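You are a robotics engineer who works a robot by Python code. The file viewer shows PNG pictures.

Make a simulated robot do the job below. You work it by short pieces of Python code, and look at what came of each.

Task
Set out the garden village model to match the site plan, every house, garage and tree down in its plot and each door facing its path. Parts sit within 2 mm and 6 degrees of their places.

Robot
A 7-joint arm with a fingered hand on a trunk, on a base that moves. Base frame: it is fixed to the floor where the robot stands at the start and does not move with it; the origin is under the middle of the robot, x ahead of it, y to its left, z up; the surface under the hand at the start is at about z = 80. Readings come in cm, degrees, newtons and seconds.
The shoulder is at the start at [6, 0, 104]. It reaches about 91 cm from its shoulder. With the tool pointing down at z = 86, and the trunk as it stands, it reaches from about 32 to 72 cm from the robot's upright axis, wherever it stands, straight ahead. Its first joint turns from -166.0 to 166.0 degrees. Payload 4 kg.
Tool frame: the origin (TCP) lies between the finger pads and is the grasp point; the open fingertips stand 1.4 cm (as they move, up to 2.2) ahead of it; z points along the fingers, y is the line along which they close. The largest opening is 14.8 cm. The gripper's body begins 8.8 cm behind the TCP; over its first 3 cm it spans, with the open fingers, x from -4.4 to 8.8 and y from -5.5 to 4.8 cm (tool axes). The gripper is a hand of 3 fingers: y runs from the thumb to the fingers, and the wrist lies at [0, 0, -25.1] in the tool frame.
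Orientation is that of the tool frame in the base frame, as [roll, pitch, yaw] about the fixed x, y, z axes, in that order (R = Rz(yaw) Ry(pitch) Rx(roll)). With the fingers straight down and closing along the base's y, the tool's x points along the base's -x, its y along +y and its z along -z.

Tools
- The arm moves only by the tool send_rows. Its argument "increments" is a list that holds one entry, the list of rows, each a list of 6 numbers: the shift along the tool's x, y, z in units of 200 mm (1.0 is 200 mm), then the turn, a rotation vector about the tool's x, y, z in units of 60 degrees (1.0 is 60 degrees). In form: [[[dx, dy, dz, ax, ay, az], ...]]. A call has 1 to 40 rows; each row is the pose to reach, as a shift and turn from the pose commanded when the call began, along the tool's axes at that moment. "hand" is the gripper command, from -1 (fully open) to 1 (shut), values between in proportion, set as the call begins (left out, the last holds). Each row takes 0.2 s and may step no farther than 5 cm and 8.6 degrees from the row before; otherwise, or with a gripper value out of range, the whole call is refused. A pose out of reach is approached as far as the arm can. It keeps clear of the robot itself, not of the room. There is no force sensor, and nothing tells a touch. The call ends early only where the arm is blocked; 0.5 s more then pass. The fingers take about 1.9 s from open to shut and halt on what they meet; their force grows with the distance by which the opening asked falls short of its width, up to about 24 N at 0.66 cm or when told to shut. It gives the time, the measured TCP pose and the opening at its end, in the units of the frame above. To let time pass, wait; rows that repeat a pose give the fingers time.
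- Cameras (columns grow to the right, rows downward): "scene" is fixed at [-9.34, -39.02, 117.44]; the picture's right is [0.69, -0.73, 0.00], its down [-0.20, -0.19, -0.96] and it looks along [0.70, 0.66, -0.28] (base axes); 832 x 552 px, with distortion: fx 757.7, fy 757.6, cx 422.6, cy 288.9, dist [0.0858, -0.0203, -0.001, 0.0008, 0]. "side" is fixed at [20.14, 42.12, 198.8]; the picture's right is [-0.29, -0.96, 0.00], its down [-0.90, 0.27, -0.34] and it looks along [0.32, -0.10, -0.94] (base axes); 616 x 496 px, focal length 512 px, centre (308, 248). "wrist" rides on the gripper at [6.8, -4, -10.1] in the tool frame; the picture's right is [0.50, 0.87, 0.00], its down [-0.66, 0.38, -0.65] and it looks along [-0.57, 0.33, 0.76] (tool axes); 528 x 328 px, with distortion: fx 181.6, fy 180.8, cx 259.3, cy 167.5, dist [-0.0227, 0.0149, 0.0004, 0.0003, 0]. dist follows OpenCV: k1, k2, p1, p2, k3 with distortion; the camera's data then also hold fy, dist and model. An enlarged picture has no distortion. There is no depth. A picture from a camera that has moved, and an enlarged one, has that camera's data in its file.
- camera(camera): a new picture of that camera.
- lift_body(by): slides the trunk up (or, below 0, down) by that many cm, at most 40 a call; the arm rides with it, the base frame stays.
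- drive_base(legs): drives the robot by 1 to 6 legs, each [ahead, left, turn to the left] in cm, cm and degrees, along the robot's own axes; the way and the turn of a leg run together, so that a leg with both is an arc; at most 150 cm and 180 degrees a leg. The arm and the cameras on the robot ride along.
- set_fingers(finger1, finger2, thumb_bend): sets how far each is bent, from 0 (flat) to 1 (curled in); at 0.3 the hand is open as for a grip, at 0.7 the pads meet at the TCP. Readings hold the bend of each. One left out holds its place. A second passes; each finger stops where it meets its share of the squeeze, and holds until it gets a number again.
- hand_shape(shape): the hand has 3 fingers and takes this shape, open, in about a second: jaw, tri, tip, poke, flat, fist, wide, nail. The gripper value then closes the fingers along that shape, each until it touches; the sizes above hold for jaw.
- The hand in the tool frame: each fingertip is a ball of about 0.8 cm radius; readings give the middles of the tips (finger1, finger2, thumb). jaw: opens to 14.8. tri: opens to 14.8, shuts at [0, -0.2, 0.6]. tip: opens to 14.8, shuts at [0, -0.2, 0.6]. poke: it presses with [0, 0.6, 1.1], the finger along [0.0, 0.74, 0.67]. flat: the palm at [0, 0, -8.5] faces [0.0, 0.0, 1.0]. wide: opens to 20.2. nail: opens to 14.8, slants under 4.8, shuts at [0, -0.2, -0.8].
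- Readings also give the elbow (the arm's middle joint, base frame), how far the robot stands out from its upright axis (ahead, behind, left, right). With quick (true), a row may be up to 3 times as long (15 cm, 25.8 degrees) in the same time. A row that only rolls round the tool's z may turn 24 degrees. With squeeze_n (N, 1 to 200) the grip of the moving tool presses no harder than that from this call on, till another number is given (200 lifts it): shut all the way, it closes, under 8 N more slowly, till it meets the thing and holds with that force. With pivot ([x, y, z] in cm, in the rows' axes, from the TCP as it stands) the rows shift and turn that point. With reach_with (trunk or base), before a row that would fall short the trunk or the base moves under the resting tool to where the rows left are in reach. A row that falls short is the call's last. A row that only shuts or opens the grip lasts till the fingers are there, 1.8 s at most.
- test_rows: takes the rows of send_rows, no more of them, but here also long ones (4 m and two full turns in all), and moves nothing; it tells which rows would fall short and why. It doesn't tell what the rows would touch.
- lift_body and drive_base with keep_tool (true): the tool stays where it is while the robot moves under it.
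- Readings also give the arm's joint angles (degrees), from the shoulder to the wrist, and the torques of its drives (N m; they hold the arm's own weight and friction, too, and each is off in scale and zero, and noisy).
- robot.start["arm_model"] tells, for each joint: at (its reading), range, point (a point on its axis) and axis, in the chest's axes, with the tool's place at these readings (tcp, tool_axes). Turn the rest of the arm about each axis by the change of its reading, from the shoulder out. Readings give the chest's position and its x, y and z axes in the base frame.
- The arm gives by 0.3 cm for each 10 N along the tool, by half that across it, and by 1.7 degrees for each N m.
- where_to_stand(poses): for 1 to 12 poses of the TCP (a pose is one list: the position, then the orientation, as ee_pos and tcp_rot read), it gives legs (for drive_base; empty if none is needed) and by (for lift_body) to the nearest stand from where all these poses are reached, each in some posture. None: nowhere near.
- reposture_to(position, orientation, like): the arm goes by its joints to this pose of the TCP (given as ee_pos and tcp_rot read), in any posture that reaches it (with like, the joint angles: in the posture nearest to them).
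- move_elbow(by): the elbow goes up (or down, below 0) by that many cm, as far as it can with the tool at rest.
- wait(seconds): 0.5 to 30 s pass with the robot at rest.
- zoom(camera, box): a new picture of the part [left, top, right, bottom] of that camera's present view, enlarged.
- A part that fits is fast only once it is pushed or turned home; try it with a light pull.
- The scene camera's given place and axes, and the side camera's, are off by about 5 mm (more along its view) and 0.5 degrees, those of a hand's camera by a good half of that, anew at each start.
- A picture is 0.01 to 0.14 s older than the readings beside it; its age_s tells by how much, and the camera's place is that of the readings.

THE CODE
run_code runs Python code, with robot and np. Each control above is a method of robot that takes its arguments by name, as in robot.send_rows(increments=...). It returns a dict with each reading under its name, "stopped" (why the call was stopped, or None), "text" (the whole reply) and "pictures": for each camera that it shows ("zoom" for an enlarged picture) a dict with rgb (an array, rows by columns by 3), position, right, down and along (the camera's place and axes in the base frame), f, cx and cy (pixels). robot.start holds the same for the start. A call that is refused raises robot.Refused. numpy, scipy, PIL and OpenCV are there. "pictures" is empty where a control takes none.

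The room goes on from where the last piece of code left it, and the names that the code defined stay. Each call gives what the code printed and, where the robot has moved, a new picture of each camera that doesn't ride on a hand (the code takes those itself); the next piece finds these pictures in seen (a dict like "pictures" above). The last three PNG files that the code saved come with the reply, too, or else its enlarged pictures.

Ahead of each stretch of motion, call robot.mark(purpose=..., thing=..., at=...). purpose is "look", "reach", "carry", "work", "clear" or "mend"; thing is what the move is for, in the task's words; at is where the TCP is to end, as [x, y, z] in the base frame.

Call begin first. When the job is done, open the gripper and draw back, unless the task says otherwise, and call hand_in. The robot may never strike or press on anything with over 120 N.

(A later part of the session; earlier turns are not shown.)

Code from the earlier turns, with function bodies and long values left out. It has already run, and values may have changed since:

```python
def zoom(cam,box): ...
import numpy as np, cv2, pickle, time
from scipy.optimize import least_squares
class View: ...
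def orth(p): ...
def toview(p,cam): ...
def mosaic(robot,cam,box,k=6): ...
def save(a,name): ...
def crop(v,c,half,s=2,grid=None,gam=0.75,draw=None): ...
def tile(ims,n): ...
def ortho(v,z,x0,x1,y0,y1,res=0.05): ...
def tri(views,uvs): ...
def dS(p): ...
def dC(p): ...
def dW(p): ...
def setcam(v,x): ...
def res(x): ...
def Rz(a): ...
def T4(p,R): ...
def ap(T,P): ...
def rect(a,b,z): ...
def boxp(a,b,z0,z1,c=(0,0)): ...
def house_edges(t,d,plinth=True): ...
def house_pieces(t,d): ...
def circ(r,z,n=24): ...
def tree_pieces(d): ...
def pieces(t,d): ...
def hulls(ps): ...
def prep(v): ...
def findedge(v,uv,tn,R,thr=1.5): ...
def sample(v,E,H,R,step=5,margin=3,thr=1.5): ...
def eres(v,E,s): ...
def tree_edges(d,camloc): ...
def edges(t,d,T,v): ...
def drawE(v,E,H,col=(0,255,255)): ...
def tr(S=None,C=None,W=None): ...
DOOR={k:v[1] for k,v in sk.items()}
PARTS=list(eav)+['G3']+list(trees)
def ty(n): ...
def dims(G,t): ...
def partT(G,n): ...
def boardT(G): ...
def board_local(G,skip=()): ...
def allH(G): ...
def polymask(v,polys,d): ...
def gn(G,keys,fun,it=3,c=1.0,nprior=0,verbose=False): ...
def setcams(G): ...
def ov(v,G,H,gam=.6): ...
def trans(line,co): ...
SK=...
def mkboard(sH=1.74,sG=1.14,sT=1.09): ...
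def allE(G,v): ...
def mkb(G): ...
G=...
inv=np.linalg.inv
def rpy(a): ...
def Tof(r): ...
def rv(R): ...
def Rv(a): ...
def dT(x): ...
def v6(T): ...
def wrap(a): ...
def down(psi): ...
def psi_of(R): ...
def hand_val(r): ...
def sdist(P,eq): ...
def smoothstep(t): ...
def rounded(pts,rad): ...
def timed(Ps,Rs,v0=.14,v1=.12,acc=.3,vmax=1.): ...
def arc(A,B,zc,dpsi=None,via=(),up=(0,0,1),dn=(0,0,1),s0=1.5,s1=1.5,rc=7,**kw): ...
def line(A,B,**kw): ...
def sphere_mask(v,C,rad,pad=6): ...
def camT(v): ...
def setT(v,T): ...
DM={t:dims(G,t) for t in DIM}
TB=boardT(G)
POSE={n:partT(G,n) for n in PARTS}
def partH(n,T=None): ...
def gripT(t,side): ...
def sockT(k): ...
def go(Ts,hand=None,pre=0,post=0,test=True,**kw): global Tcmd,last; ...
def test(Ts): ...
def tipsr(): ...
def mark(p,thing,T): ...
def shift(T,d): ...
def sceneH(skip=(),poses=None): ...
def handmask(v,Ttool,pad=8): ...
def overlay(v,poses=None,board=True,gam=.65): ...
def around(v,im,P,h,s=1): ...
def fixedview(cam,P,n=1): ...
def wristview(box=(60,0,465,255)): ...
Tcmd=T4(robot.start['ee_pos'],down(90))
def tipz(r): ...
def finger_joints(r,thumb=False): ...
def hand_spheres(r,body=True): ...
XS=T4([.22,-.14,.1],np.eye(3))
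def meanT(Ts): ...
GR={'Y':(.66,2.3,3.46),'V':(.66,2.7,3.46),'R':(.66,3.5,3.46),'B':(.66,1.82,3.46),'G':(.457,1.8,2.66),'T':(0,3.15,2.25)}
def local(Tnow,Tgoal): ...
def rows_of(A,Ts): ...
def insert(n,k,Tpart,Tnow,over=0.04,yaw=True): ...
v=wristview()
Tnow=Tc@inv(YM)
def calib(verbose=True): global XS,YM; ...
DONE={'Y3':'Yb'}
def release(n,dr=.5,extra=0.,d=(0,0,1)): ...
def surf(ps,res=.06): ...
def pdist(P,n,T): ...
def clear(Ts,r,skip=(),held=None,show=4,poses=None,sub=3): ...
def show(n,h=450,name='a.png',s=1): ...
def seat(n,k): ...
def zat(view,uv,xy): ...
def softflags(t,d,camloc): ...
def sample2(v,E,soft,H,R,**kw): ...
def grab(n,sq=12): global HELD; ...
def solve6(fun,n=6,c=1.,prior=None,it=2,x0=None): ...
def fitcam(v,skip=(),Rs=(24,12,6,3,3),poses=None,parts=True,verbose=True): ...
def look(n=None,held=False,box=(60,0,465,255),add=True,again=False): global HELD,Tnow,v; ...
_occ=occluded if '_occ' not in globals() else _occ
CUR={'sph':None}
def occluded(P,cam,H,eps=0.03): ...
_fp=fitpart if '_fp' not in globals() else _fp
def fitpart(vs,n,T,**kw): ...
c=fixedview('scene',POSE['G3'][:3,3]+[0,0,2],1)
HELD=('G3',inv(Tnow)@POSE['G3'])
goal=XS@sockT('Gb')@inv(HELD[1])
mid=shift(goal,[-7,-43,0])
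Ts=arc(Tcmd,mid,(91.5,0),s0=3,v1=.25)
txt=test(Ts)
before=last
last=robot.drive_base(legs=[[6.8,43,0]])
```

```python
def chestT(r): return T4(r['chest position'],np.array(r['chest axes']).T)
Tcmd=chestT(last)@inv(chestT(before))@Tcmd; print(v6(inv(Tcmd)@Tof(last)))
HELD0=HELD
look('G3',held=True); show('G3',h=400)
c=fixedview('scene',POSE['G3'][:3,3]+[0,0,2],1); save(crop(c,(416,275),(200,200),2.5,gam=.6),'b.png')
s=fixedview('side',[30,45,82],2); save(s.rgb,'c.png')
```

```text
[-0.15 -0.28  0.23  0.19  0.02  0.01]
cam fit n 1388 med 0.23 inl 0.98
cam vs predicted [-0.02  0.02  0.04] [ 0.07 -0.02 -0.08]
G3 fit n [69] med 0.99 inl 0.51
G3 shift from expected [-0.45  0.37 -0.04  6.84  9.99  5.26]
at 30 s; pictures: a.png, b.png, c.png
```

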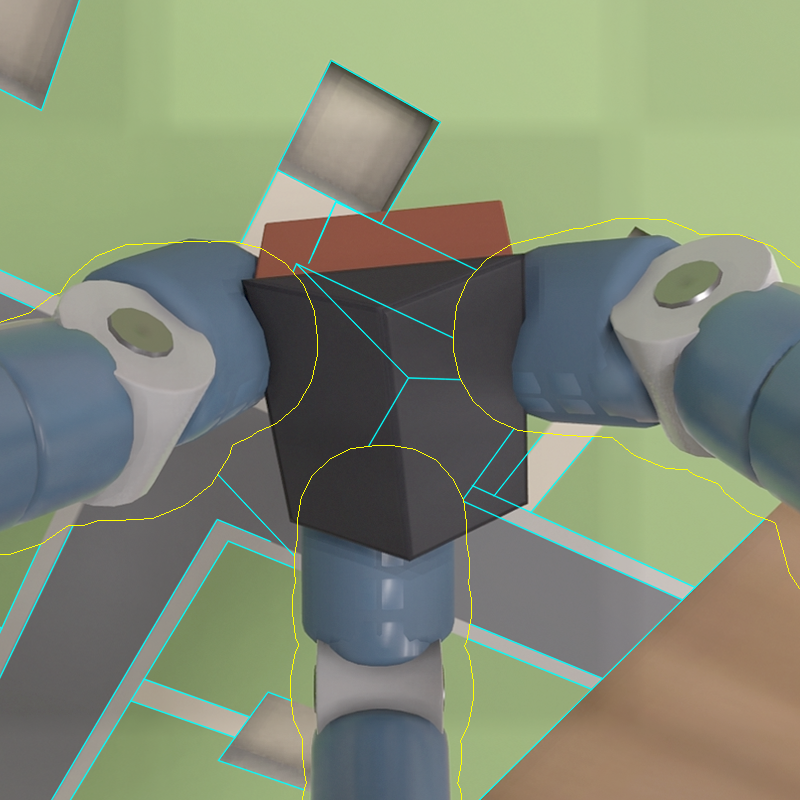

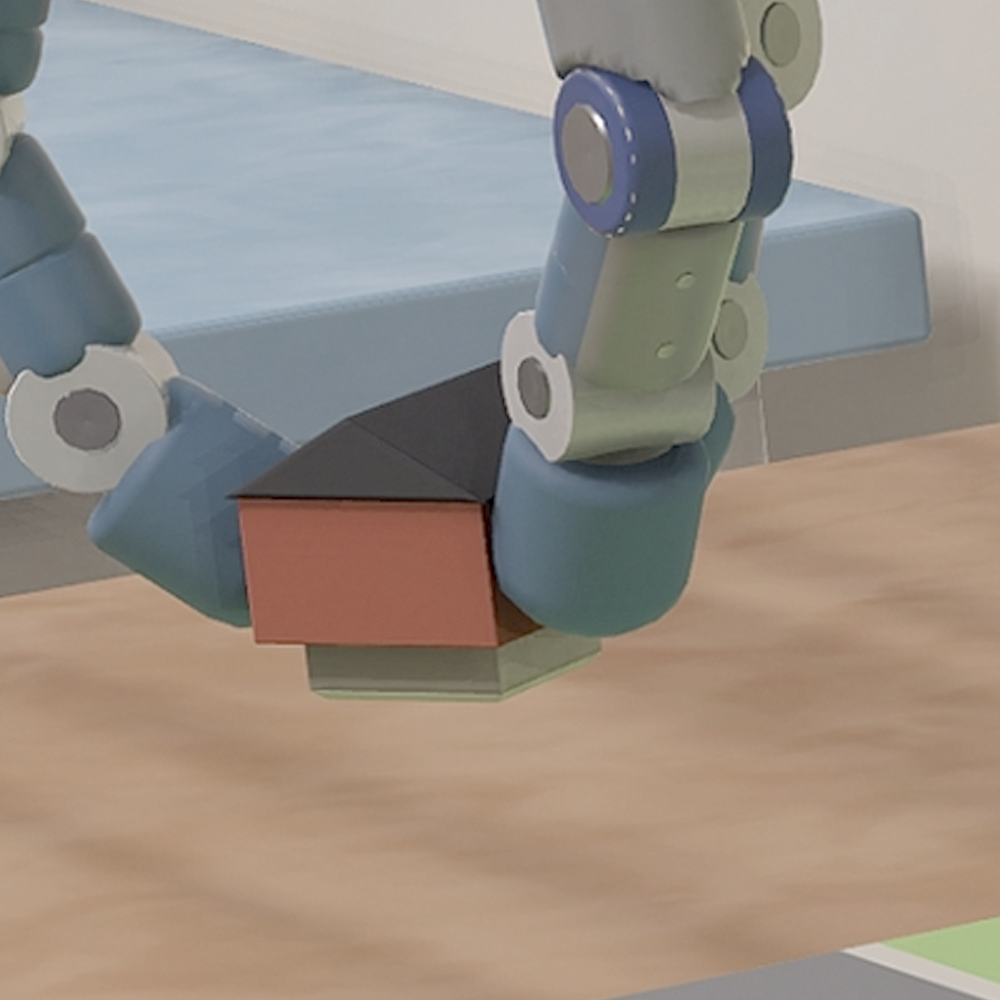

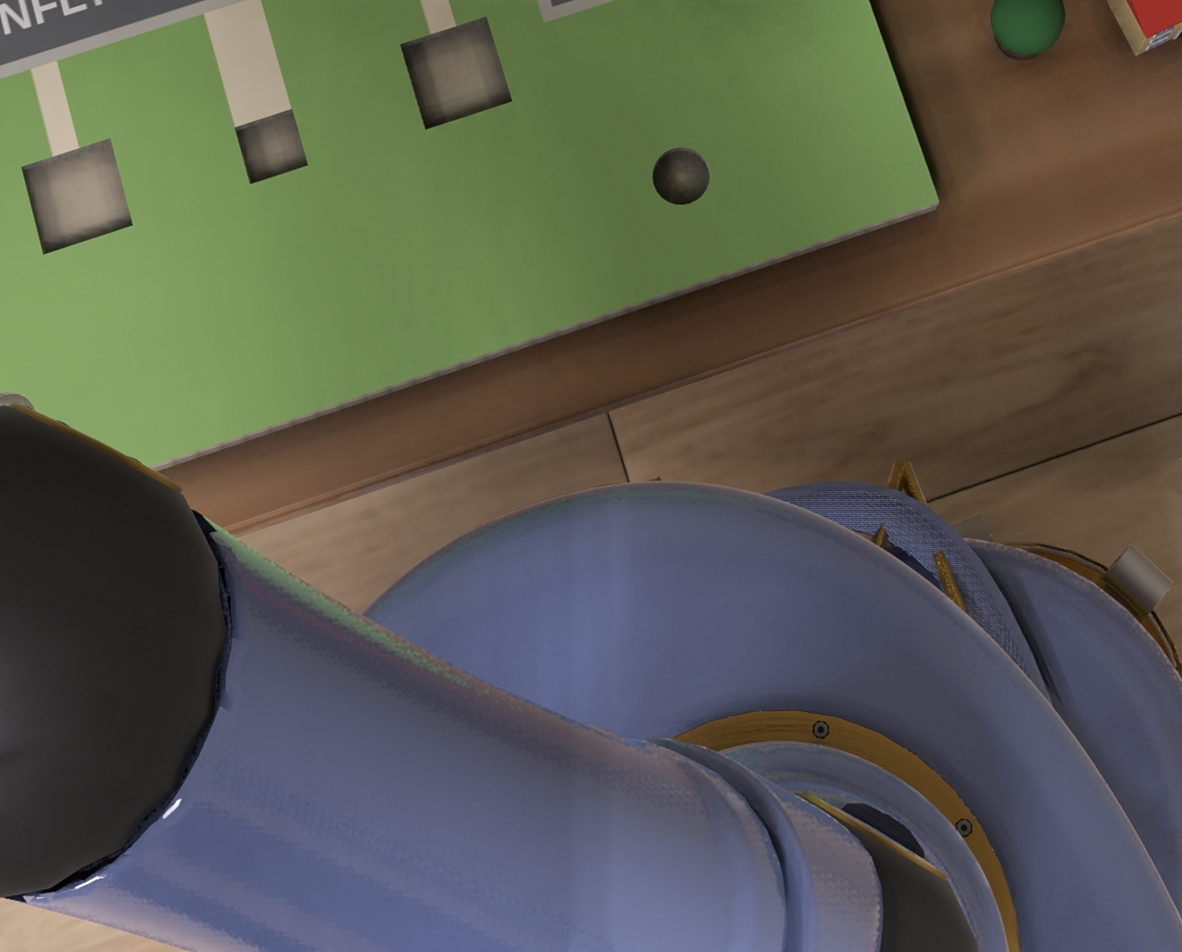

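```python
def pnp(pairs,T):
    def f(x): 
        Tn=T@dT(x); return np.concatenate([view.proj(ap(Tn,p))-np.array(uv) for view,p,uv in pairs])
    s=least_squares(f,np.zeros(6)); print('pnp residual',np.round(s.fun,1)); return T@dT(s.x)
cw=v.proj(POSE['G3'][:3,3]+[0,0,2]); o=np.round(cw-400); d=DM['G']
W=lambda p:np.array(p)+o
Cc=lambda p:(np.array(p)-.75)/2.5+[216,75]
pairs=[(v,[-d['ex'],-d['ey'],d['he']],W((243,280))),(v,[-d['ex'],d['ey'],d['he']],W((525,254))),(v,[d['ex'],d['ey'],d['he']],W((528,503))),(v,[d['ex'],-d['ey'],d['he']],W((290,520))),
(v,[d['rl'],0,d['hr']],W((411,560))),(v,[-d['wx'],-d['wy'],.7],W((265,224))),(v,[-d['wx'],d['wy'],.7],W((501,201))),
(c,[-d['ex'],d['ey'],d['he']],Cc((226,496))),(c,[-d['wx'],d['wy'],.7],Cc((255,642))),(c,[-d['wx'],-d['wy'],.7],Cc((497,646)))]
T=pnp(pairs,Tnow@HELD0[1]@T4([0,0,0],Rz(30)))
Ta=fitpart([v],'G3',T,Rs=(8,5,3,3)); Tb_=fitpart([v,c],'G3',T,Rs=(8,5,3,3))
for q in (T,Ta,Tb_): print(v6(inv(Tnow@HELD0[1])@q))
POSE['G3']=Tb_; HELD=('G3',inv(Tnow)@Tb_); print('tips',np.round(ap(inv(Tb_)@Tnow,last['fingertips']),2))
c.mask=None; save(tile([around(v,overlay(v),Tb_[:3,3]+[0,0,2],400),around(c,overlay(c),Tb_[:3,3]+[0,0,2],133,3)],2),'a.png')
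print('gap',s.onz([(570,492),(520,505),(620,483)],84),s.onz([(540,435),(300,508)],79.5))
```

```text
pnp residual [-0.8  0.9  0.4  0.3  0.1 -0.1  0.1  1.3 -1.1 -0.4  0.7 -0.5 -0.1 -0.5 -1.6  1.2 -0.3  0.2 -0.2  0.3]
G3 fit n [287] med 0.46 inl 0.79
G3 fit n [289, 94] med 0.35 inl 0.81
[-0.61  0.2  -0.02 -0.94  0.9  34.41]
[-0.6   0.16  0.01 -1.7   0.2  34.12]
[-0.61  0.18 -0.   -1.08  0.39 34.34]
tips [[-0.13  1.75  1.82]
 [ 2.42 -0.46  1.84]
 [-0.5  -1.89  1.8 ]]
gap [[29.5  45.82 84.  ]
 [29.59 47.67 84.  ]
 [29.27 44.01 84.  ]] [[32.19 46.48 79.5 ]
 [32.29 55.78 79.5 ]]
at 30 s; pictures: a.png
```

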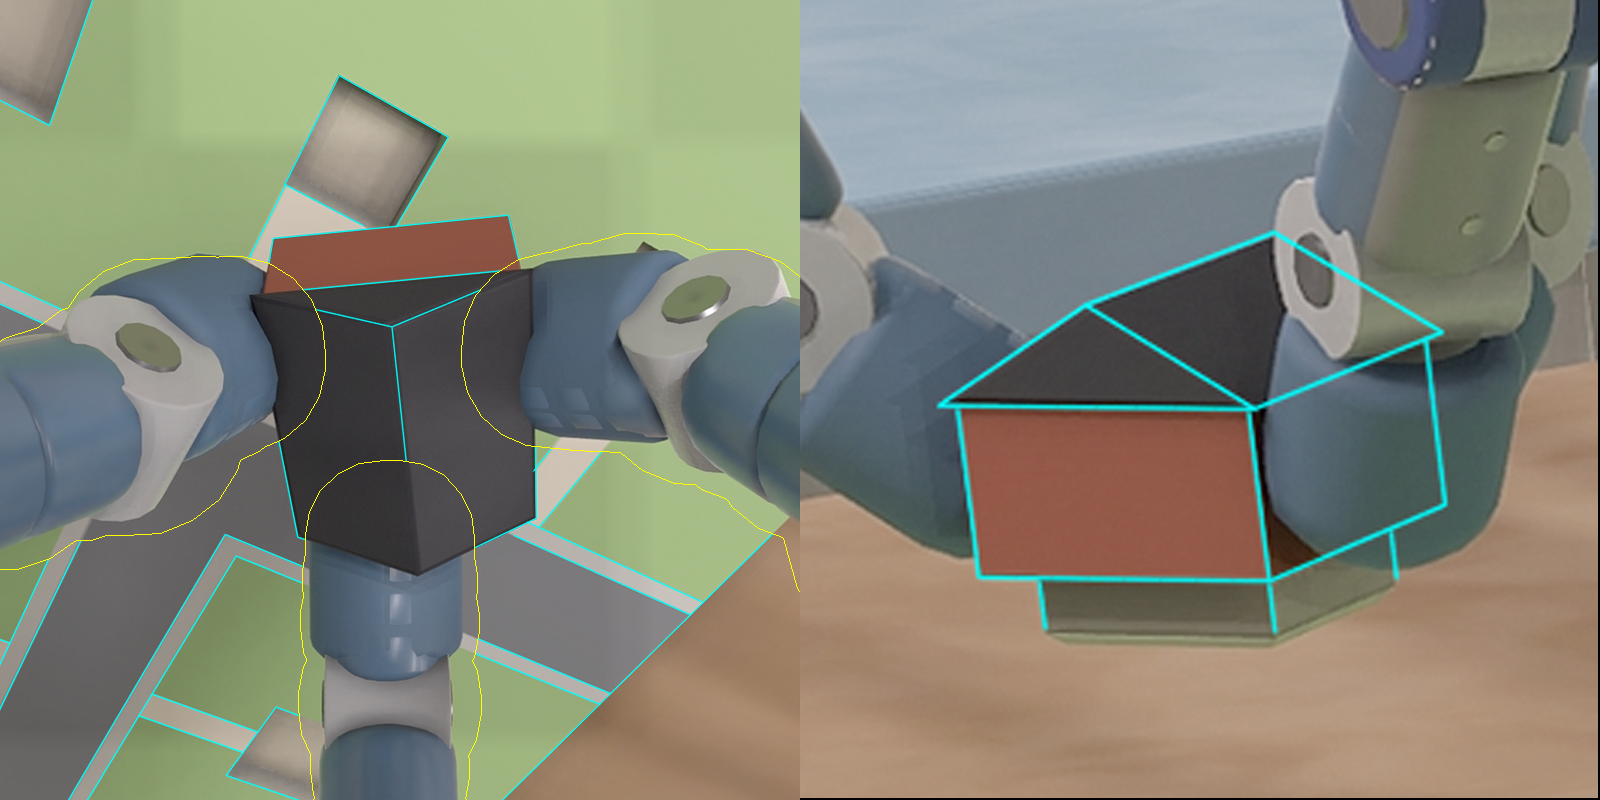

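```python
goal=sockT('Gb')@inv(HELD[1]); B=local(Tnow,shift(goal,[0,0,1.1]))
Ts=arc(Tcmd,B,(0,B[2,3]+3.5),s1=1,rc=4); txt=test(Ts); print(len(Ts),clear([inv(XS)@T for T in Ts],2.1,held=HELD,skip=('table',)),txt)
assert txt.startswith('every')
go(Ts)
look('G3',held=True); seat('G3','Gb')
c=fixedview('scene',POSE['G3'][:3,3]+[0,0,2],1); Ta=POSE['G3']; POSE['G3']=fitpart([v,c],'G3',Ta,Rs=(8,5,3,3)); seat('G3','Gb')
save(tile([around(v,overlay(v),Ta[:3,3]+[0,0,2],400),around(c,overlay(c),Ta[:3,3]+[0,0,2],133,3)],2),'a.png')
```

```text
12 [('board', (1.17, 11.0)), ('Y3', (21.91, 11.0)), ('Y3*', (22.12, 11.0)), ('foot', (22.84, 11.0))] every row is in reach
fingertips at the last pose, as now bent (base frame): [[44.8, 78.6, 84.0], [47.4, 76.5, 84.1], [44.5, 74.9, 84.0]]
rows 12 t 32.4 stopped None pos [45.68, 76.65, 84.48] err [ 0.17 -0.26 -0.15] [-0.36 -0.06 -0.03] tips r [2.12, 1.76, 2.05] q [-46.7, 33.9, -2.0, 101.2, 2.2, 45.5, -11.9]
cam fit n 1299 med 0.24 inl 0.96
cam vs predicted [ 0.02 -0.09 -0.03] [-0.03  0.02  0.05]
G3 fit n [286] med 0.37 inl 0.79
G3 shift from expected [-0.02 -0.01  0.02 -0.39  0.2  -0.05]
G3 in socket Gb [ 0.03 -0.11  1.12 -0.67  0.1   0.06]
G3 fit n [286, 87] med 0.38 inl 0.84
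G3 in socket Gb [ 0.04 -0.1   1.1  -0.45  0.04  0.14]
at 32 s; pictures: scene, side, a.png
```

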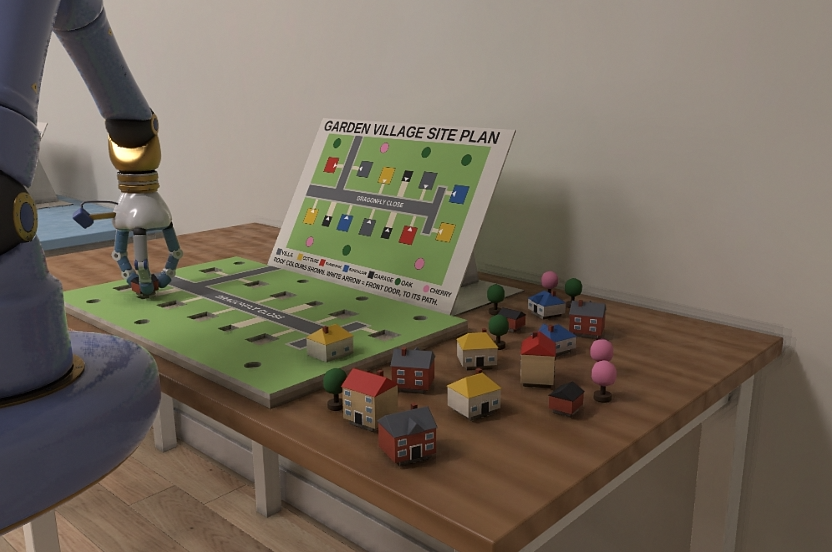

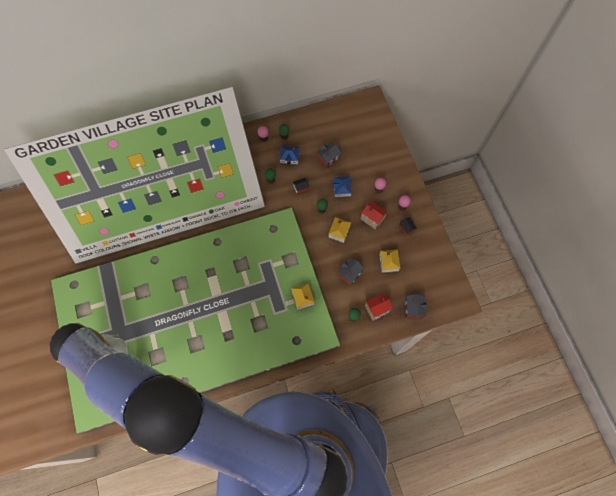

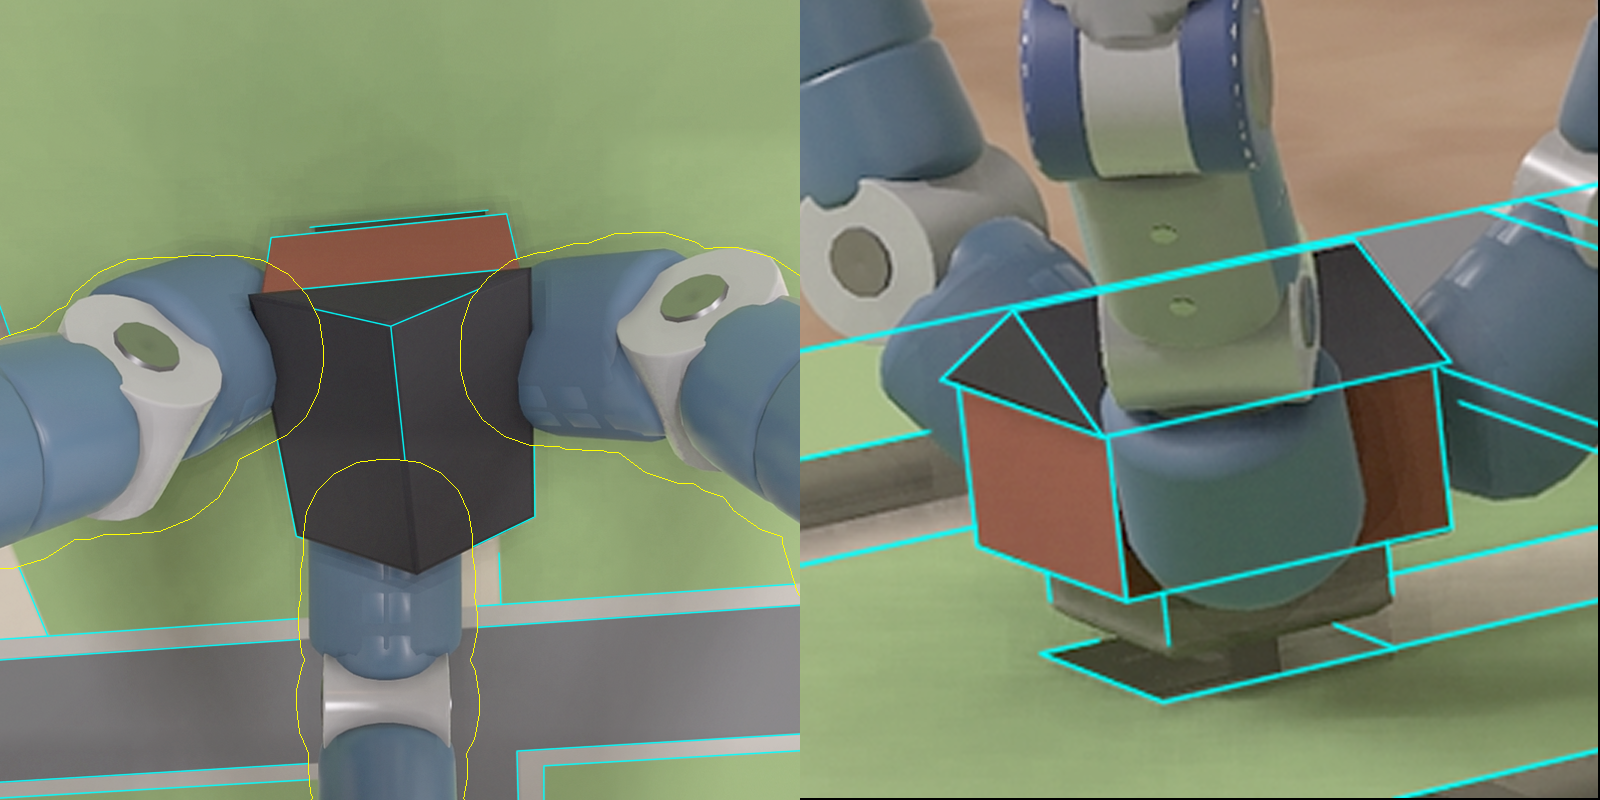

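```python
Tcmd=T4(Tcmd[:3,3]+[.16,-.27,-.19],Rv([-.27,-.02,-.01])@Tcmd[:3,:3])
HELD=('G3',inv(Tnow)@POSE['G3'])
insert('G3','Gb',POSE['G3'],Tnow,over=.04)
look('G3',held=True); seat('G3','Gb')
c=fixedview('scene',POSE['G3'][:3,3]+[0,0,2],1); Ta=POSE['G3']; POSE['G3']=fitpart([v,c],'G3',Ta,Rs=(8,5,3,3)); seat('G3','Gb')
save(tile([around(v,overlay(v),Ta[:3,3]+[0,0,2],400),crop(c,(416,275),133,3,gam=.6)],2),'a.png')
```

```text
correction [-0.04  0.08 -1.14] [ 0.45 -0.03 -0.14]
rows 6 t 33.8 stopped None pos [45.64, 76.66, 83.38] err [ 0.01 -0.06  0.08] [0.32 0.   0.21] tips r [2.12, 1.76, 2.05] q [-46.3, 34.8, -1.6, 101.9, 2.7, 43.3, -12.3]
cam fit n 1203 med 0.24 inl 0.96
cam vs predicted [-0.04  0.04 -0.  ] [-0.15 -0.06 -0.04]
G3 fit n [286] med 0.43 inl 0.8
G3 shift from expected [ 0.   -0.02  0.03 -1.09 -0.25 -0.32]
G3 in socket Gb [-0.03  0.01  0.07 -0.81 -0.29 -0.18]
G3 fit n [288, 78] med 0.42 inl 0.77
G3 in socket Gb [-0.02  0.02  0.05 -0.59 -0.35 -0.09]
at 34 s; pictures: scene, side, a.png
```

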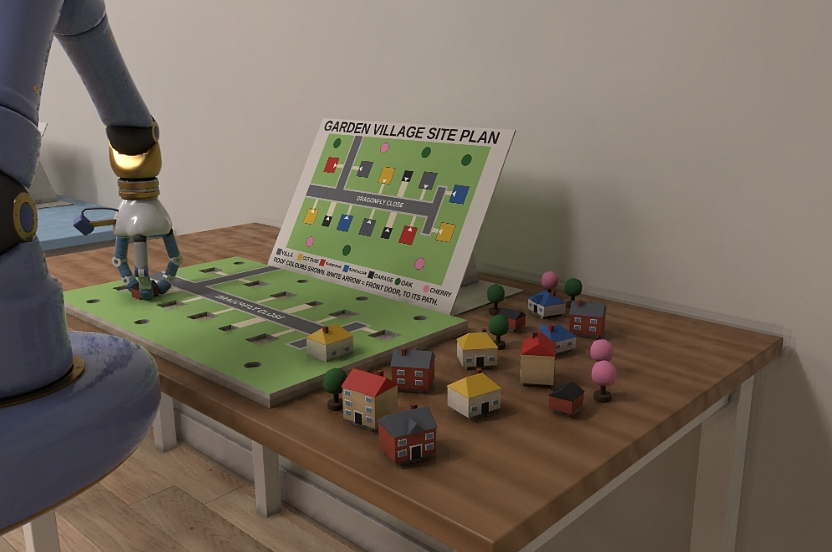

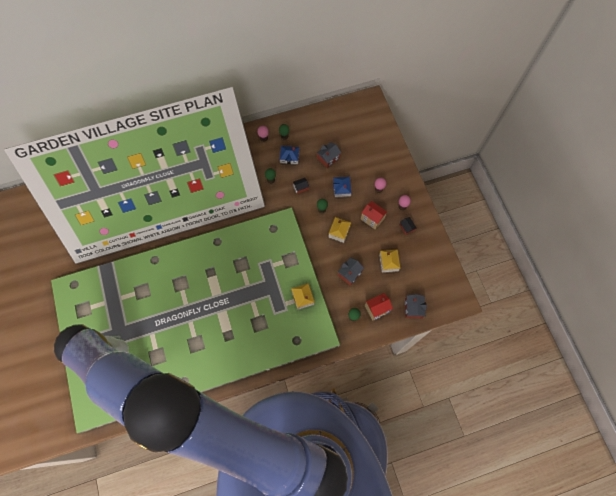

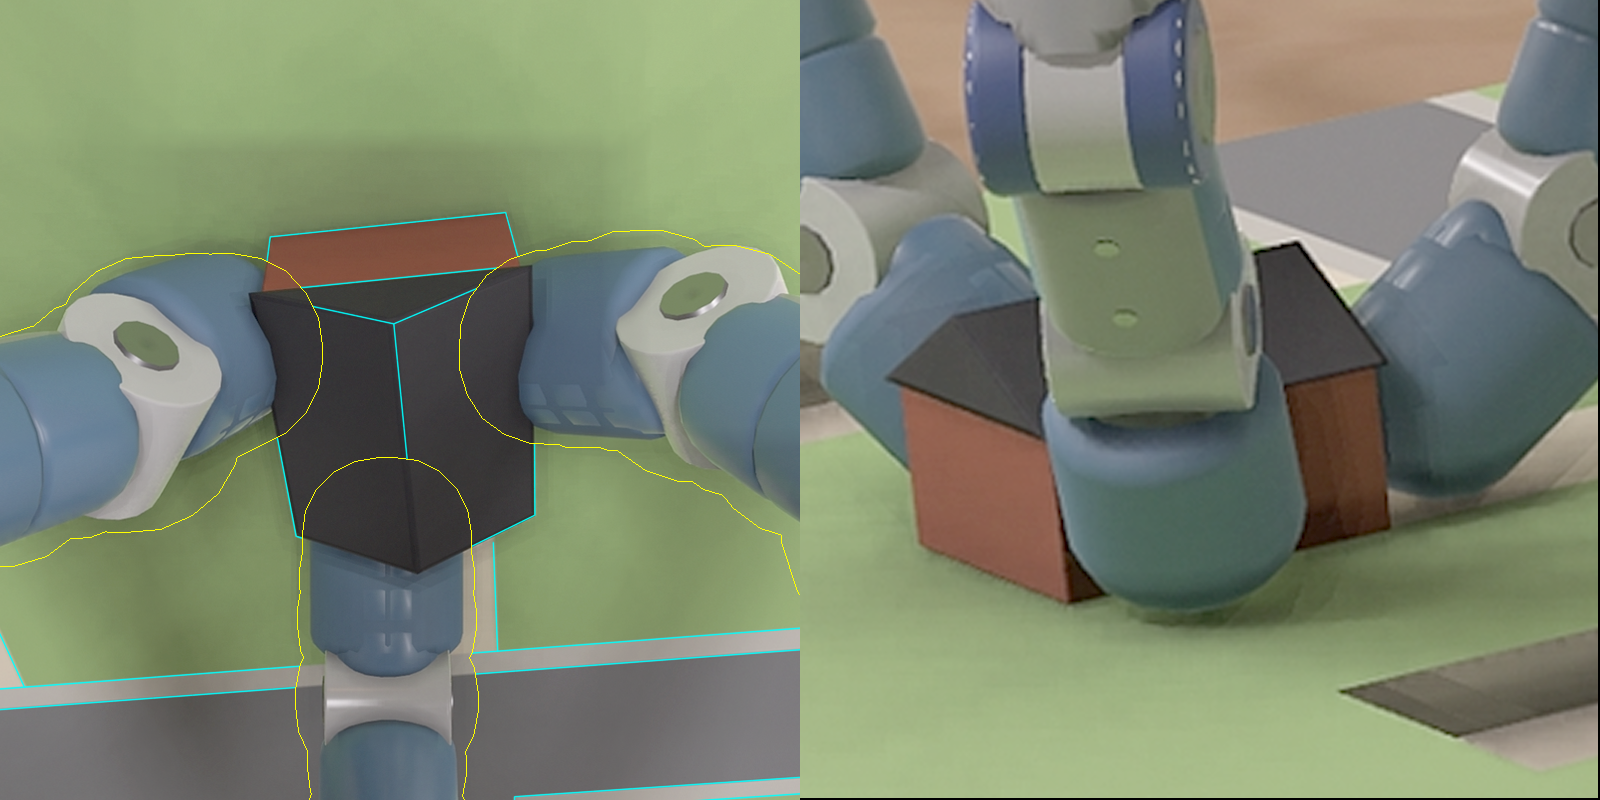

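```python
def sockT(k): return TB@T4([*SK[k],-0.655],Rz(DOOR[k]))
DONE['G3']='Gb'
release('G3',dr=.55,extra=.5)
look('G3'); seat('G3','Gb')
FULL={k:sockT(k) for k in SK}
def ring(t,az):
    """az: direction (in the part's frame) from the odd finger to the other two"""
    if t=='T': return gripT(t,az),GR[t][2]
    if (az%180==0)!=(t=='G'): return gripT(t,az),GR[t][2]
    d,r=(.15,3.25) if t!='G' else (.1,2.55)
    R=down(az); return T4(R[:,1]*d+[0,0,GR[t][1]+.6],R),r
print('PICK')
for n in PARTS:
    if n in DONE or ty(n)=='T': continue
    o=[]
    for s in (0,180,90,270):
        g,r=ring(ty(n),s); kk=clear([POSE[n]@g],r+.65,skip=(n,'table'),show=3); o.append((s,[(a,b[0]) for a,b in kk if b[0]<1.3]))
    print(n,o)
print('PLACE')
for k in SK:
    if ty(k)=='T' or k in DONE.values(): continue
    o=[]
    for s in (0,180,90,270):
        g,r=ring(ty(k),s); kk=clear([FULL[k]@g],r+.5,skip=(k,'table','board'),show=3,poses=FULL); o.append((s,[(a,b[0]) for a,b in kk if b[0]<1.3]))
    print(k,o)
```

```text
release clearances [('board', (-0.17, 0.0)), ('G3', (0.41, 1.0)), ('Y3', (20.2, 0.0)), ('sign', (21.4, 0.0))]
rows 5 t 36.0 stopped None pos [45.7, 76.77, 86.58] err [0.07 0.05 0.08] [ 0.4  -0.05  0.21] tips r [3.12, 3.21, 3.19] q [-46.3, 31.4, -1.6, 101.0, 2.3, 47.5, -12.0]
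cam fit n 1380 med 0.18 inl 0.95
cam vs predicted [-0.13 -0.05 -0.03] [-0.14 -0.09 -0.02]
G3 fit n [261] med 0.39 inl 0.84
G3 shift from expected [-0.03 -0.01  0.02 -0.54  0.32 -0.28]
G3 in socket Gb [-0.05  0.    0.03 -1.14 -0.03 -0.37]
PICK
B1 [(0, [('o1', 0.71), ('o2', 1.08)]), (180, [('sign', -0.05), ('c1', 0.85)]), (90, []), (270, [('o1', -0.46), ('o2', 0.25)])]
B2 [(0, [('o3', -0.2), ('V1', 0.1)]), (180, []), (90, [('o3', 0.17)]), (270, [])]
V1 [(0, []), (180, []), (90, [('B2', 0.92)]), (270, [])]
V2 [(0, []), (180, [('Y2', 1.18)]), (90, []), (270, [])]
V3 [(0, [('R2', 0.63)]), (180, []), (90, []), (270, [('R2', 0.85)])]
Y1 [(0, [('R1', -0.5), ('V2', 1.12)]), (180, [('o3', 0.5)]), (90, [('o3', -0.08), ('R1', 0.86)]), (270, [])]
Y2 [(0, []), (180, []), (90, []), (270, [('V2', 1.25)])]
R1 [(0, []), (180, []), (90, [('Y1', 0.44)]), (270, [('c3', 1.26)])]
R2 [(0, [('V3', 0.3)]), (180, [('o4', 0.49)]), (90, [('o4', -0.49)]), (270, [])]
G1 [(0, [('board', 0.91)]), (180, [('o3', 1.04)]), (90, [('board', 1.05)]), (270, [('o2', 0.7)])]
G2 [(0, [('R1', -0.08), ('c3', 1.27)]), (180, [('c3', 0.37)]), (90, [('R1', -0.17)]), (270, [('c3', -0.78)])]
PLACE
Ra [(0, []), (180, [('oa', 0.92)]), (90, []), (270, [('oa', 0.46)])]
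Va [(0, []), (180, [('ca', 0.12)]), (90, []), (270, [])]
Ya [(0, []), (180, [('Ga', 1.04), ('Va', 1.26)]), (90, []), (270, [('Ga', 0.94), ('ca', 1.29)])]
Ga [(0, [('Vb', 0.11), ('Ya', 0.13)]), (180, [('Vb', 0.36), ('Ya', 0.37)]), (90, [('Ya', 0.48), ('ob', 0.63)]), (270, [('Vb', -0.07)])]
Vb [(0, []), (180, [('Ga', 1.19)]), (90, [('Ga', 1.16)]), (270, [('ob', 1.03)])]
Ba [(0, []), (180, []), (90, []), (270, [])]
Yc [(0, []), (180, [('Gb', 0.87)]), (90, [('Gb', 0.76)]), (270, [('cb', 0.6)])]
Bb [(0, [('Vc', 1.28)]), (180, [('Gb', 0.68), ('Vc', 1.28)]), (90, [('Vc', 0.61)]), (270, [('Gb', 0.47), ('od', 0.84)])]
Vc [(0, []), (180, [('Gc', 1.19)]), (90, [('od', 1.04), ('Gc', 1.16)]), (270, [])]
Gc [(0, [('Rb', -0.07), ('Vc', 0.11)]), (180, [('Vc', 0.36), ('Rb', 0.46)]), (90, [('Rb', -0.61)]), (270, [('Vc', -0.07)])]
Rb [(0, []), (180, []), (90, []), (270, [])]
at 36 s; pictures: scene, side, 438_zoom.png, 439_zoom.png, 440_zoom.png
```

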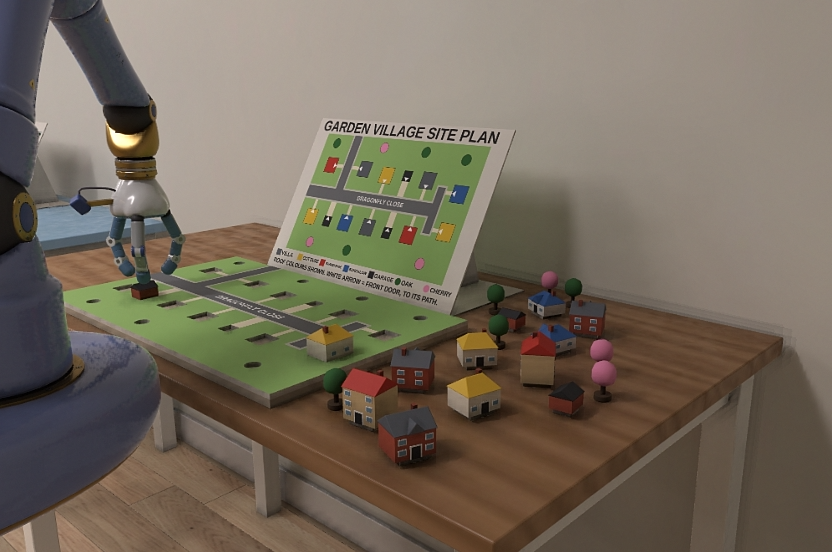

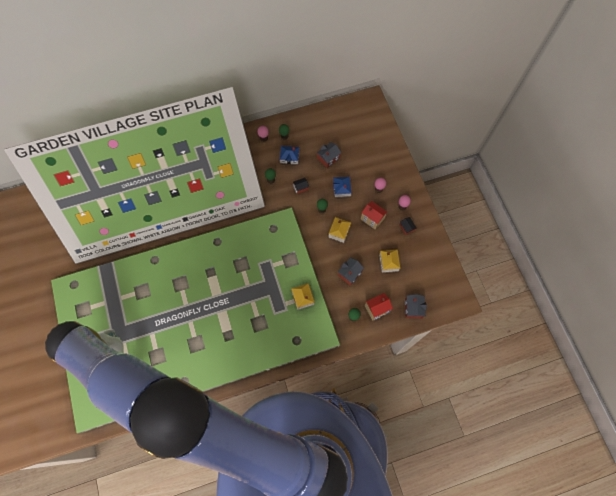

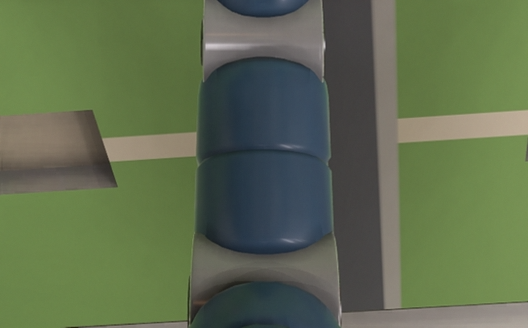

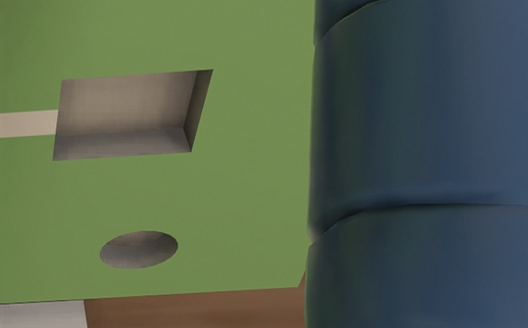

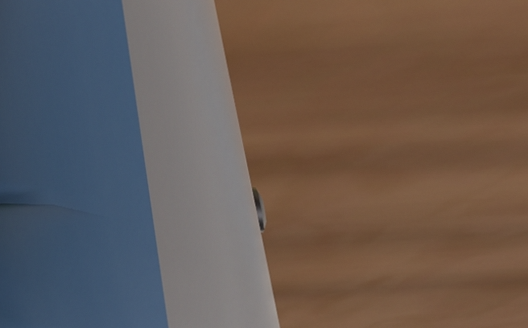

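```python
lib8 = r'''
def shoulder(): return ap(chestT(last),[6,0,0])
def azi(p): s=shoulder(); return np.degrees(np.arctan2(p[1]-s[1],p[0]-s[0]))
def wdist(T): return float(np.linalg.norm(ap(T,[0,0,-25.1])-shoulder()))
def turn(A,B):
    """change of psi from A to B that keeps joint 7 in its range"""
    p0=psi_of(A[:3,:3])[0]; p1=psi_of(B[:3,:3])[0]; a0,a1=azi(A[:3,3]),azi(B[:3,3])
    return (a1+wrap(p1-a1))-(a0+wrap(p0-a0))
def vias(A,B,z):
    s=shoulder()[:2]; a,b=A[:2,3],B[:2,3]; t=np.clip((s-a)@(b-a)/((b-a)@(b-a)),0,1); p=a+t*(b-a); d=np.linalg.norm(p-s)
    if d<32 and .15<t<.85: return [np.r_[s+(p-s)/d*34,z]]
    return []
def plan_reach(n,g,r,zc=(92,91),s1=3.,via=None,**kw):
    B=XS@g; Ts=arc(Tcmd,B,zc,dpsi=turn(Tcmd,B),via=vias(Tcmd,B,np.mean(zc)) if via is None else via,s0=.2,s1=s1,rc=9,**kw)
    txt=test(Ts); r0=max(np.mean(tipsr()),r)
    print('reach',n,'rows',len(Ts),'turn',round(turn(Tcmd,B)),'wrist',round(wdist(B),1),clear([inv(XS)@T for T in [Tcmd]+Ts],r,skip=('table',),show=6),txt.split('\n')[0])
    return Ts,txt.startswith('every')
def goal_for(n,k,psi=None):
    S=sockT(k)
    if ty(n)=='T':
        Tp=Tnow@HELD[1]; R=Rv(np.degrees(np.cross(Tp[:3,2],[0,0,1.])))@Tp[:3,:3]; g=T4(S[:3,3],R)@inv(HELD[1])
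        S=T4(S[:3,3],Rz(psi-psi_of(g[:3,:3])[0])@R)
    return S@inv(HELD[1])
def plan_carry(n,k,psi=None,zc=(93,93),via=None,hov=1.05,**kw):
    goal=goal_for(n,k,psi); B=XS@shift(goal,[0,0,hov]); kw={**dict(s0=3,s1=2.5),**kw}
    Ts=arc(Tcmd,B,zc,dpsi=turn(Tcmd,B),via=vias(Tcmd,B,np.mean(zc)) if via is None else via,**kw); txt=test(Ts)
    print('carry',n,k,'rows',len(Ts),'turn',round(turn(Tcmd,B)),'wrist',round(wdist(B),1),clear([inv(XS)@T for T in [Tcmd]+Ts],np.mean(tipsr()),held=HELD,skip=('table','board'),show=6),txt.split('\n')[0])
    print('  at release',clear([goal,shift(goal,[0,0,4])],GR[ty(n)][2]+.55,skip=(n,'table')))
    return Ts,txt.startswith('every'),XS@goal
def treegrip(n,psi,tilt=0,phi=0,below=.05):
    """phi: the direction in which the fingers point outward"""
    R=Rv(tilt*np.array([np.sin(np.radians(phi)),-np.cos(np.radians(phi)),0]))@down(psi)
    c=POSE[n][:3,3]+[0,0,DM['T']['hc']]; return T4(c+R[:,2]*(below-.6),R)
def anchor(gain=.3):
    global Tcmd
    e=Tof(last); Tcmd=T4(Tcmd[:3,3]+gain*(e[:3,3]-Tcmd[:3,3]),Rv(gain*rv(e[:3,:3]@Tcmd[:3,:3].T))@Tcmd[:3,:3])
def blank(): save(np.zeros((4,4,3),np.uint8),'a.png')
'''
open('lib8.py','w').write(lib8); exec(lib8)
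POSE['G3']=sockT('Gb'); POSE['Y3']=sockT('Yb'); calib()
print('psi now',psi_of(Tcmd[:3,:3])[0])
print([(p,clear([treegrip('o3',p)],2.95,skip=('o3','table'),show=1)[0]) for p in range(-60,130,10)])
print([(p,clear([sockT('od')@gripT('T',p)],2.8,skip=('table','board'),show=1)[0]) for p in range(0,130,30)])
```

```text
change [ 0.03  0.03  0.01  0.01 -0.01 -0.03  0.02  0.02  0.01 -0.03 -0.05  0.01] rms [0.06 0.05 0.03 0.06 0.06 0.04]
psi now 55.28411686947399
[(-60, ('Y1', (1.56, 0.0))), (-50, ('G1', (1.62, 0.0))), (-40, ('G1', (1.64, 0.0))), (-30, ('B2', (1.3, 0.0))), (-20, ('B2', (0.81, 0.0))), (-10, ('B2', (0.48, 0.0))), (0, ('B2', (0.42, 0.0))), (10, ('Y1', (0.62, 0.0))), (20, ('Y1', (0.32, 0.0))), (30, ('Y1', (0.28, 0.0))), (40, ('Y1', (0.57, 0.0))), (50, ('Y1', (1.05, 0.0))), (60, ('Y1', (1.6, 0.0))), (70, ('G1', (1.62, 0.0))), (80, ('G1', (1.64, 0.0))), (90, ('B2', (1.36, 0.0))), (100, ('B2', (0.93, 0.0))), (110, ('B2', (0.66, 0.0))), (120, ('B2', (0.61, 0.0)))]
[(0, ('G3', (3.68, 0.0))), (30, ('G3', (4.1, 0.0))), (60, ('G3', (5.01, 0.0))), (90, ('G3', (4.24, 0.0))), (120, ('G3', (3.68, 0.0)))]
at 36 s; pictures: none, as the robot has not moved
```

```python
g=treegrip('o3',70); Ts,ok=plan_reach('o3',g,3.0,zc=(92.5,91.5)); assert ok
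mark('reach','oak',XS@g); go(Ts,hand=hand_val(3.0)); anchor()
look('o3'); print('crown centre in the tool frame',ap(inv(Tnow)@POSE['o3'],[0,0,DM['T']['hc']])); show('o3',h=350,s=1.5)
```

```text
reach o3 rows 22 turn 15 wrist 60.9 [('o3', (0.74, 22.0)), ('G1', (1.58, 22.0)), ('G3', (1.59, 0.0)), ('Y1', (2.18, 22.0)), ('B2', (2.38, 22.0)), ('board', (2.75, 22.0))] every row is in reach
rows 22 t 40.9 stopped None pos [70.03, 22.84, 83.62] err [ 0.06 -0.03 -0.1 ] [ 0.34 -0.01 -0.17] tips r [2.92, 2.84, 3.01] q [15.5, 56.7, -8.7, 59.6, 8.4, 64.4, -93.6]
cam fit n 986 med 0.49 inl 0.76
cam vs predicted [-0.   -0.03  0.01] [-0.   -0.02 -0.04]
o3 fit n [149] med 0.67 inl 0.64
o3 shift from expected [-0.51 -0.15  0.15 -2.26  7.9  -0.06]
crown centre in the tool frame [ 0.13 -0.01  0.35]
at 41 s; pictures: scene, side, a.png
```

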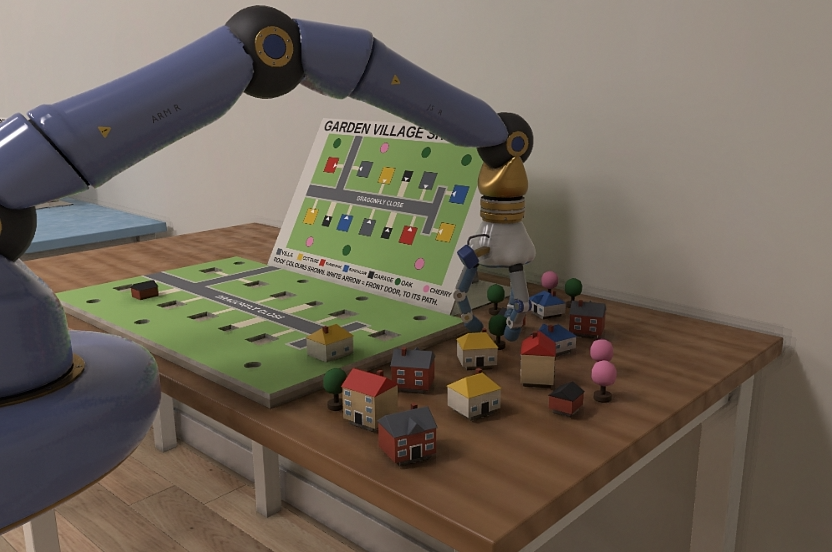

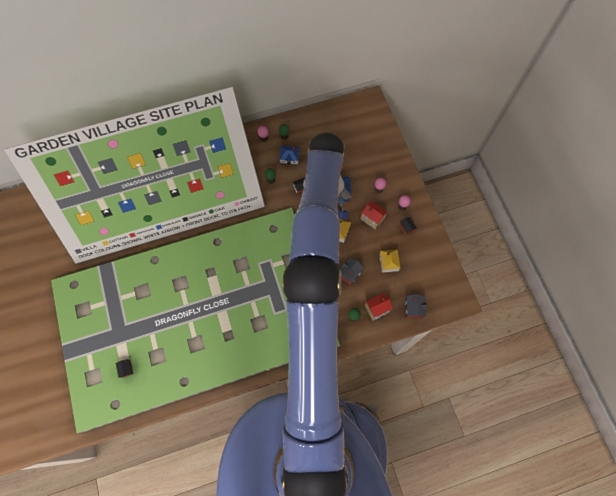

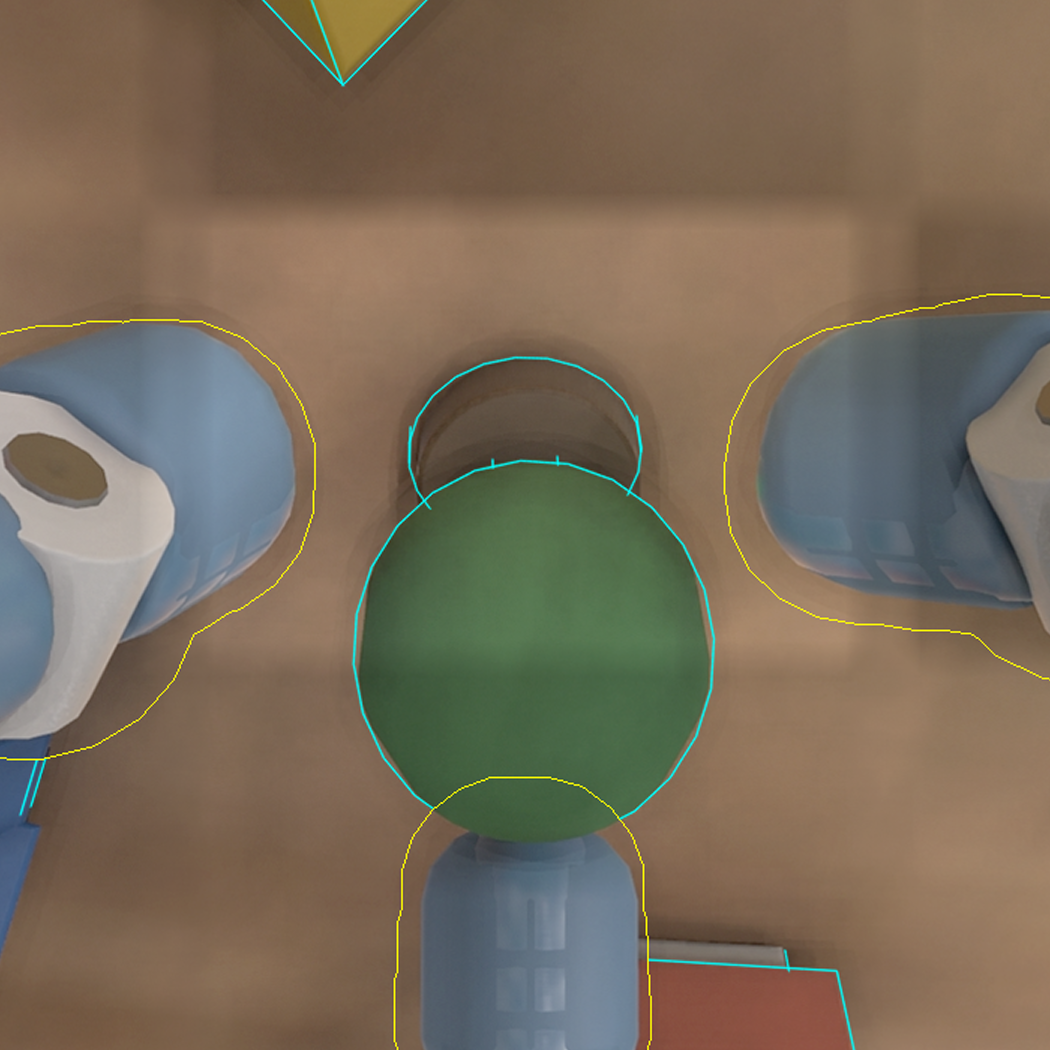

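```python
lib9 = r'''
def tree_edges(d,camloc):
    S=np.array([d['r'],d['r'],d['rz']]); c=(camloc-[0,0,d['hc']])/S; L=np.linalg.norm(c); u=c/L
    a=np.cross(u,[0.01,0.02,1.]); a/=np.linalg.norm(a); b=np.cross(u,a); th=np.arange(25)*np.pi/12
    C=(u/L+np.sqrt(1-1/L**2)*1.005*(np.cos(th)[:,None]*a+np.sin(th)[:,None]*b))*S+[0,0,d['hc']]
    e=[(C[i],C[i+1]) for i in range(24)]
    K=circ(d['p']*1.004,d['hp']); e+=[(K[i],K[(i+1)%24]) for i in range(24)]
    h=np.array([-camloc[1],camloc[0],0]); h/=np.linalg.norm(h); f=np.array([h[1],-h[0],0])
    for s in (1,-1):
        e+=[(s*h*d['p']+[0,0,.12],s*h*d['p']+[0,0,d['hp']]),(s*h*d['rt']+[0,0,d['hp']],s*h*d['rt']+[0,0,d['hc']-d['rz']*.9])]
    th=np.radians(np.linspace(-84,84,13)); K=d['p']*1.004*(np.cos(th)[:,None]*f+np.sin(th)[:,None]*h)+[0,0,.07]
    e+=[(K[i],K[i+1]) for i in range(12)]
    return np.array(e)
_sf=softflags if '_sf' not in globals() else _sf
def softflags(t,d,camloc): return np.zeros(64,bool) if t=='T' else _sf(t,d,camloc)
TPL={}
def fingers_on():
    S=hand_spheres(tipsr())[:-3]; CUR['sph']=np.c_[ap(Tnow,S[:,:3]),S[:,3]]
def learn(n):
    """the part's own edges as the wrist camera sees them while it still stands on the table"""
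    t=ty(n); T=POSE[n]; E=edges(t,DM[t],T,v); soft=softflags(t,DM[t],ap(inv(T),v.pos)); m=v.mask; v.mask=None; fingers_on()
    try: ii,ff,q,nr=sample2(v,E,soft,sceneH(),6 if t=='T' else 4,step=4,margin=3 if t!='T' else 1,thr=1.5)
    finally: v.mask=m; CUR['sph']=None
    P=E[ii,0]+(E[ii,1]-E[ii,0])*ff[:,None]; P=v.pos+v.ray(q)*np.linalg.norm(P-v.pos,axis=1,keepdims=True)
    tn=E[ii,1]-E[ii,0]; tn/=np.linalg.norm(v.proj(P+tn*.01)-v.proj(P),axis=1,keepdims=True)/.01
    TPL[n]=(ap(inv(T),np.stack([P-tn*2.5,P+tn*2.5],1)),soft[ii]); print('learned',len(ii),'edge points')
def track(n,T,vs=(),Rs=(16,10,5,3,2),verbose=True,centre=True):
    t=ty(n); El,soft=TPL[n]; c=T4([0,0,2.],np.eye(3)); ci=inv(c); ax=list(range(5 if t=='T' else 6)); Ho=sceneH(skip=(n,))
    ms=[getattr(a,'mask',None) for a in (v,*vs)]
    for a in (v,*vs): a.mask=None
    fingers_on()
    try:
        for R in Rs:
            s=sample2(v,ap(T,El),soft,Ho,R,thr=1.2); Eo=[ap(inv(T),edges(t,DM[t],T,a)) for a in vs]
            so=[sample2(a,ap(T,E),softflags(t,DM[t],ap(inv(T),a.pos)),Ho+partH(n,T),max(3,R*.6//1),step=4,thr=1.2) for a,E in zip(vs,Eo)]
            def mv(x): y=np.zeros(6); y[ax]=x; return T@c@dT(y)@ci
            def fun(x): Tn=mv(x); return np.concatenate([eres(v,ap(Tn,El),s)]+[eres(a,ap(Tn,E),q) for a,E,q in zip(vs,Eo,so)])
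            x,r,A=solve6(fun,n=len(ax),c=max(R/4,1.),prior=np.array([.3,.3,.3,5,5,5])[ax]*(.15 if R>8 else 1)); T=mv(x)
    finally:
        CUR['sph']=None
        for a,m in zip((v,*vs),ms): a.mask=m
    if verbose: print(n,'track n',len(s[0]),[len(q[0]) for q in so],'med',round(float(np.median(abs(r))),2),'inl',round(float((abs(r)<1).mean()),2),'sd',np.round(np.sqrt(np.diag(inv(A))),3).tolist())
    return T
def pre(n,again=False):
    """before closing: where the part stands against the hand"""
    look(again=again); T=fitpart([v],n,POSE[n],Rs=(12,6,4,3),planar=True); print(n,'on the table, shift',v6(inv(POSE[n])@T)[[0,1,5]])
    if ty(n)!='T' or not v.good: POSE[n]=T
    learn(n)
def inhand(n,held=True,second=False,again=False):
    global HELD,c
    if held: POSE[n]=inv(XS)@Tof(last)@HELD[1]
    keep=POSE.pop(n)
    try: look(again=again)
    finally: POSE[n]=keep
    if held: POSE[n]=Tnow@HELD[1]
    T=track(n,POSE[n]); print(n,'shift from expected',v6(inv(POSE[n])@T))
    if second:
        c=fixedview('scene',T[:3,3]+[0,0,2],1); T2=track(n,T,[c],Rs=(6,4,3)); print('  with the scene camera',v6(inv(T)@T2)); T=T2
    POSE[n]=T; HELD=(n,inv(Tnow)@T); print('  tips in its frame',np.round(ap(inv(T)@Tnow,last['fingertips']),2).tolist())
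    ims=[around(v,overlay(v),T[:3,3]+[0,0,2],350)]
    if second: ims.append(around(c,overlay(c),T[:3,3]+[0,0,2],175,2))
    save(tile(ims,len(ims)),'a.png')
'''
open('lib9.py','w').write(lib9); exec(lib9)
POSE['o3']=partT(G,'o3'); pre('o3',again=True); print('crown centre in the tool frame',ap(inv(Tnow)@POSE['o3'],[0,0,DM['T']['hc']]))
T=track('o3',POSE['o3']@dT([.1,.05,.1,2,-2,0])); print(v6(inv(POSE['o3'])@T))
show('o3',h=250,s=2)
```

```text
cam fit n 1094 med 0.52 inl 0.72
cam vs predicted [-0.   -0.03  0.01] [-0.   -0.03 -0.04]
o3 fit n [139] med 0.94 inl 0.51
o3 on the table, shift [-0.02 -0.02  0.  ]
learned 266 edge points
crown centre in the tool frame [0.08 0.04 0.47]
o3 track n 266 [] med 0.02 inl 1.0 sd [0.004, 0.001, 0.007, 0.052, 0.074]
[-0.    0.    0.    0.    0.   -0.01]
at 41 s; pictures: a.png
```

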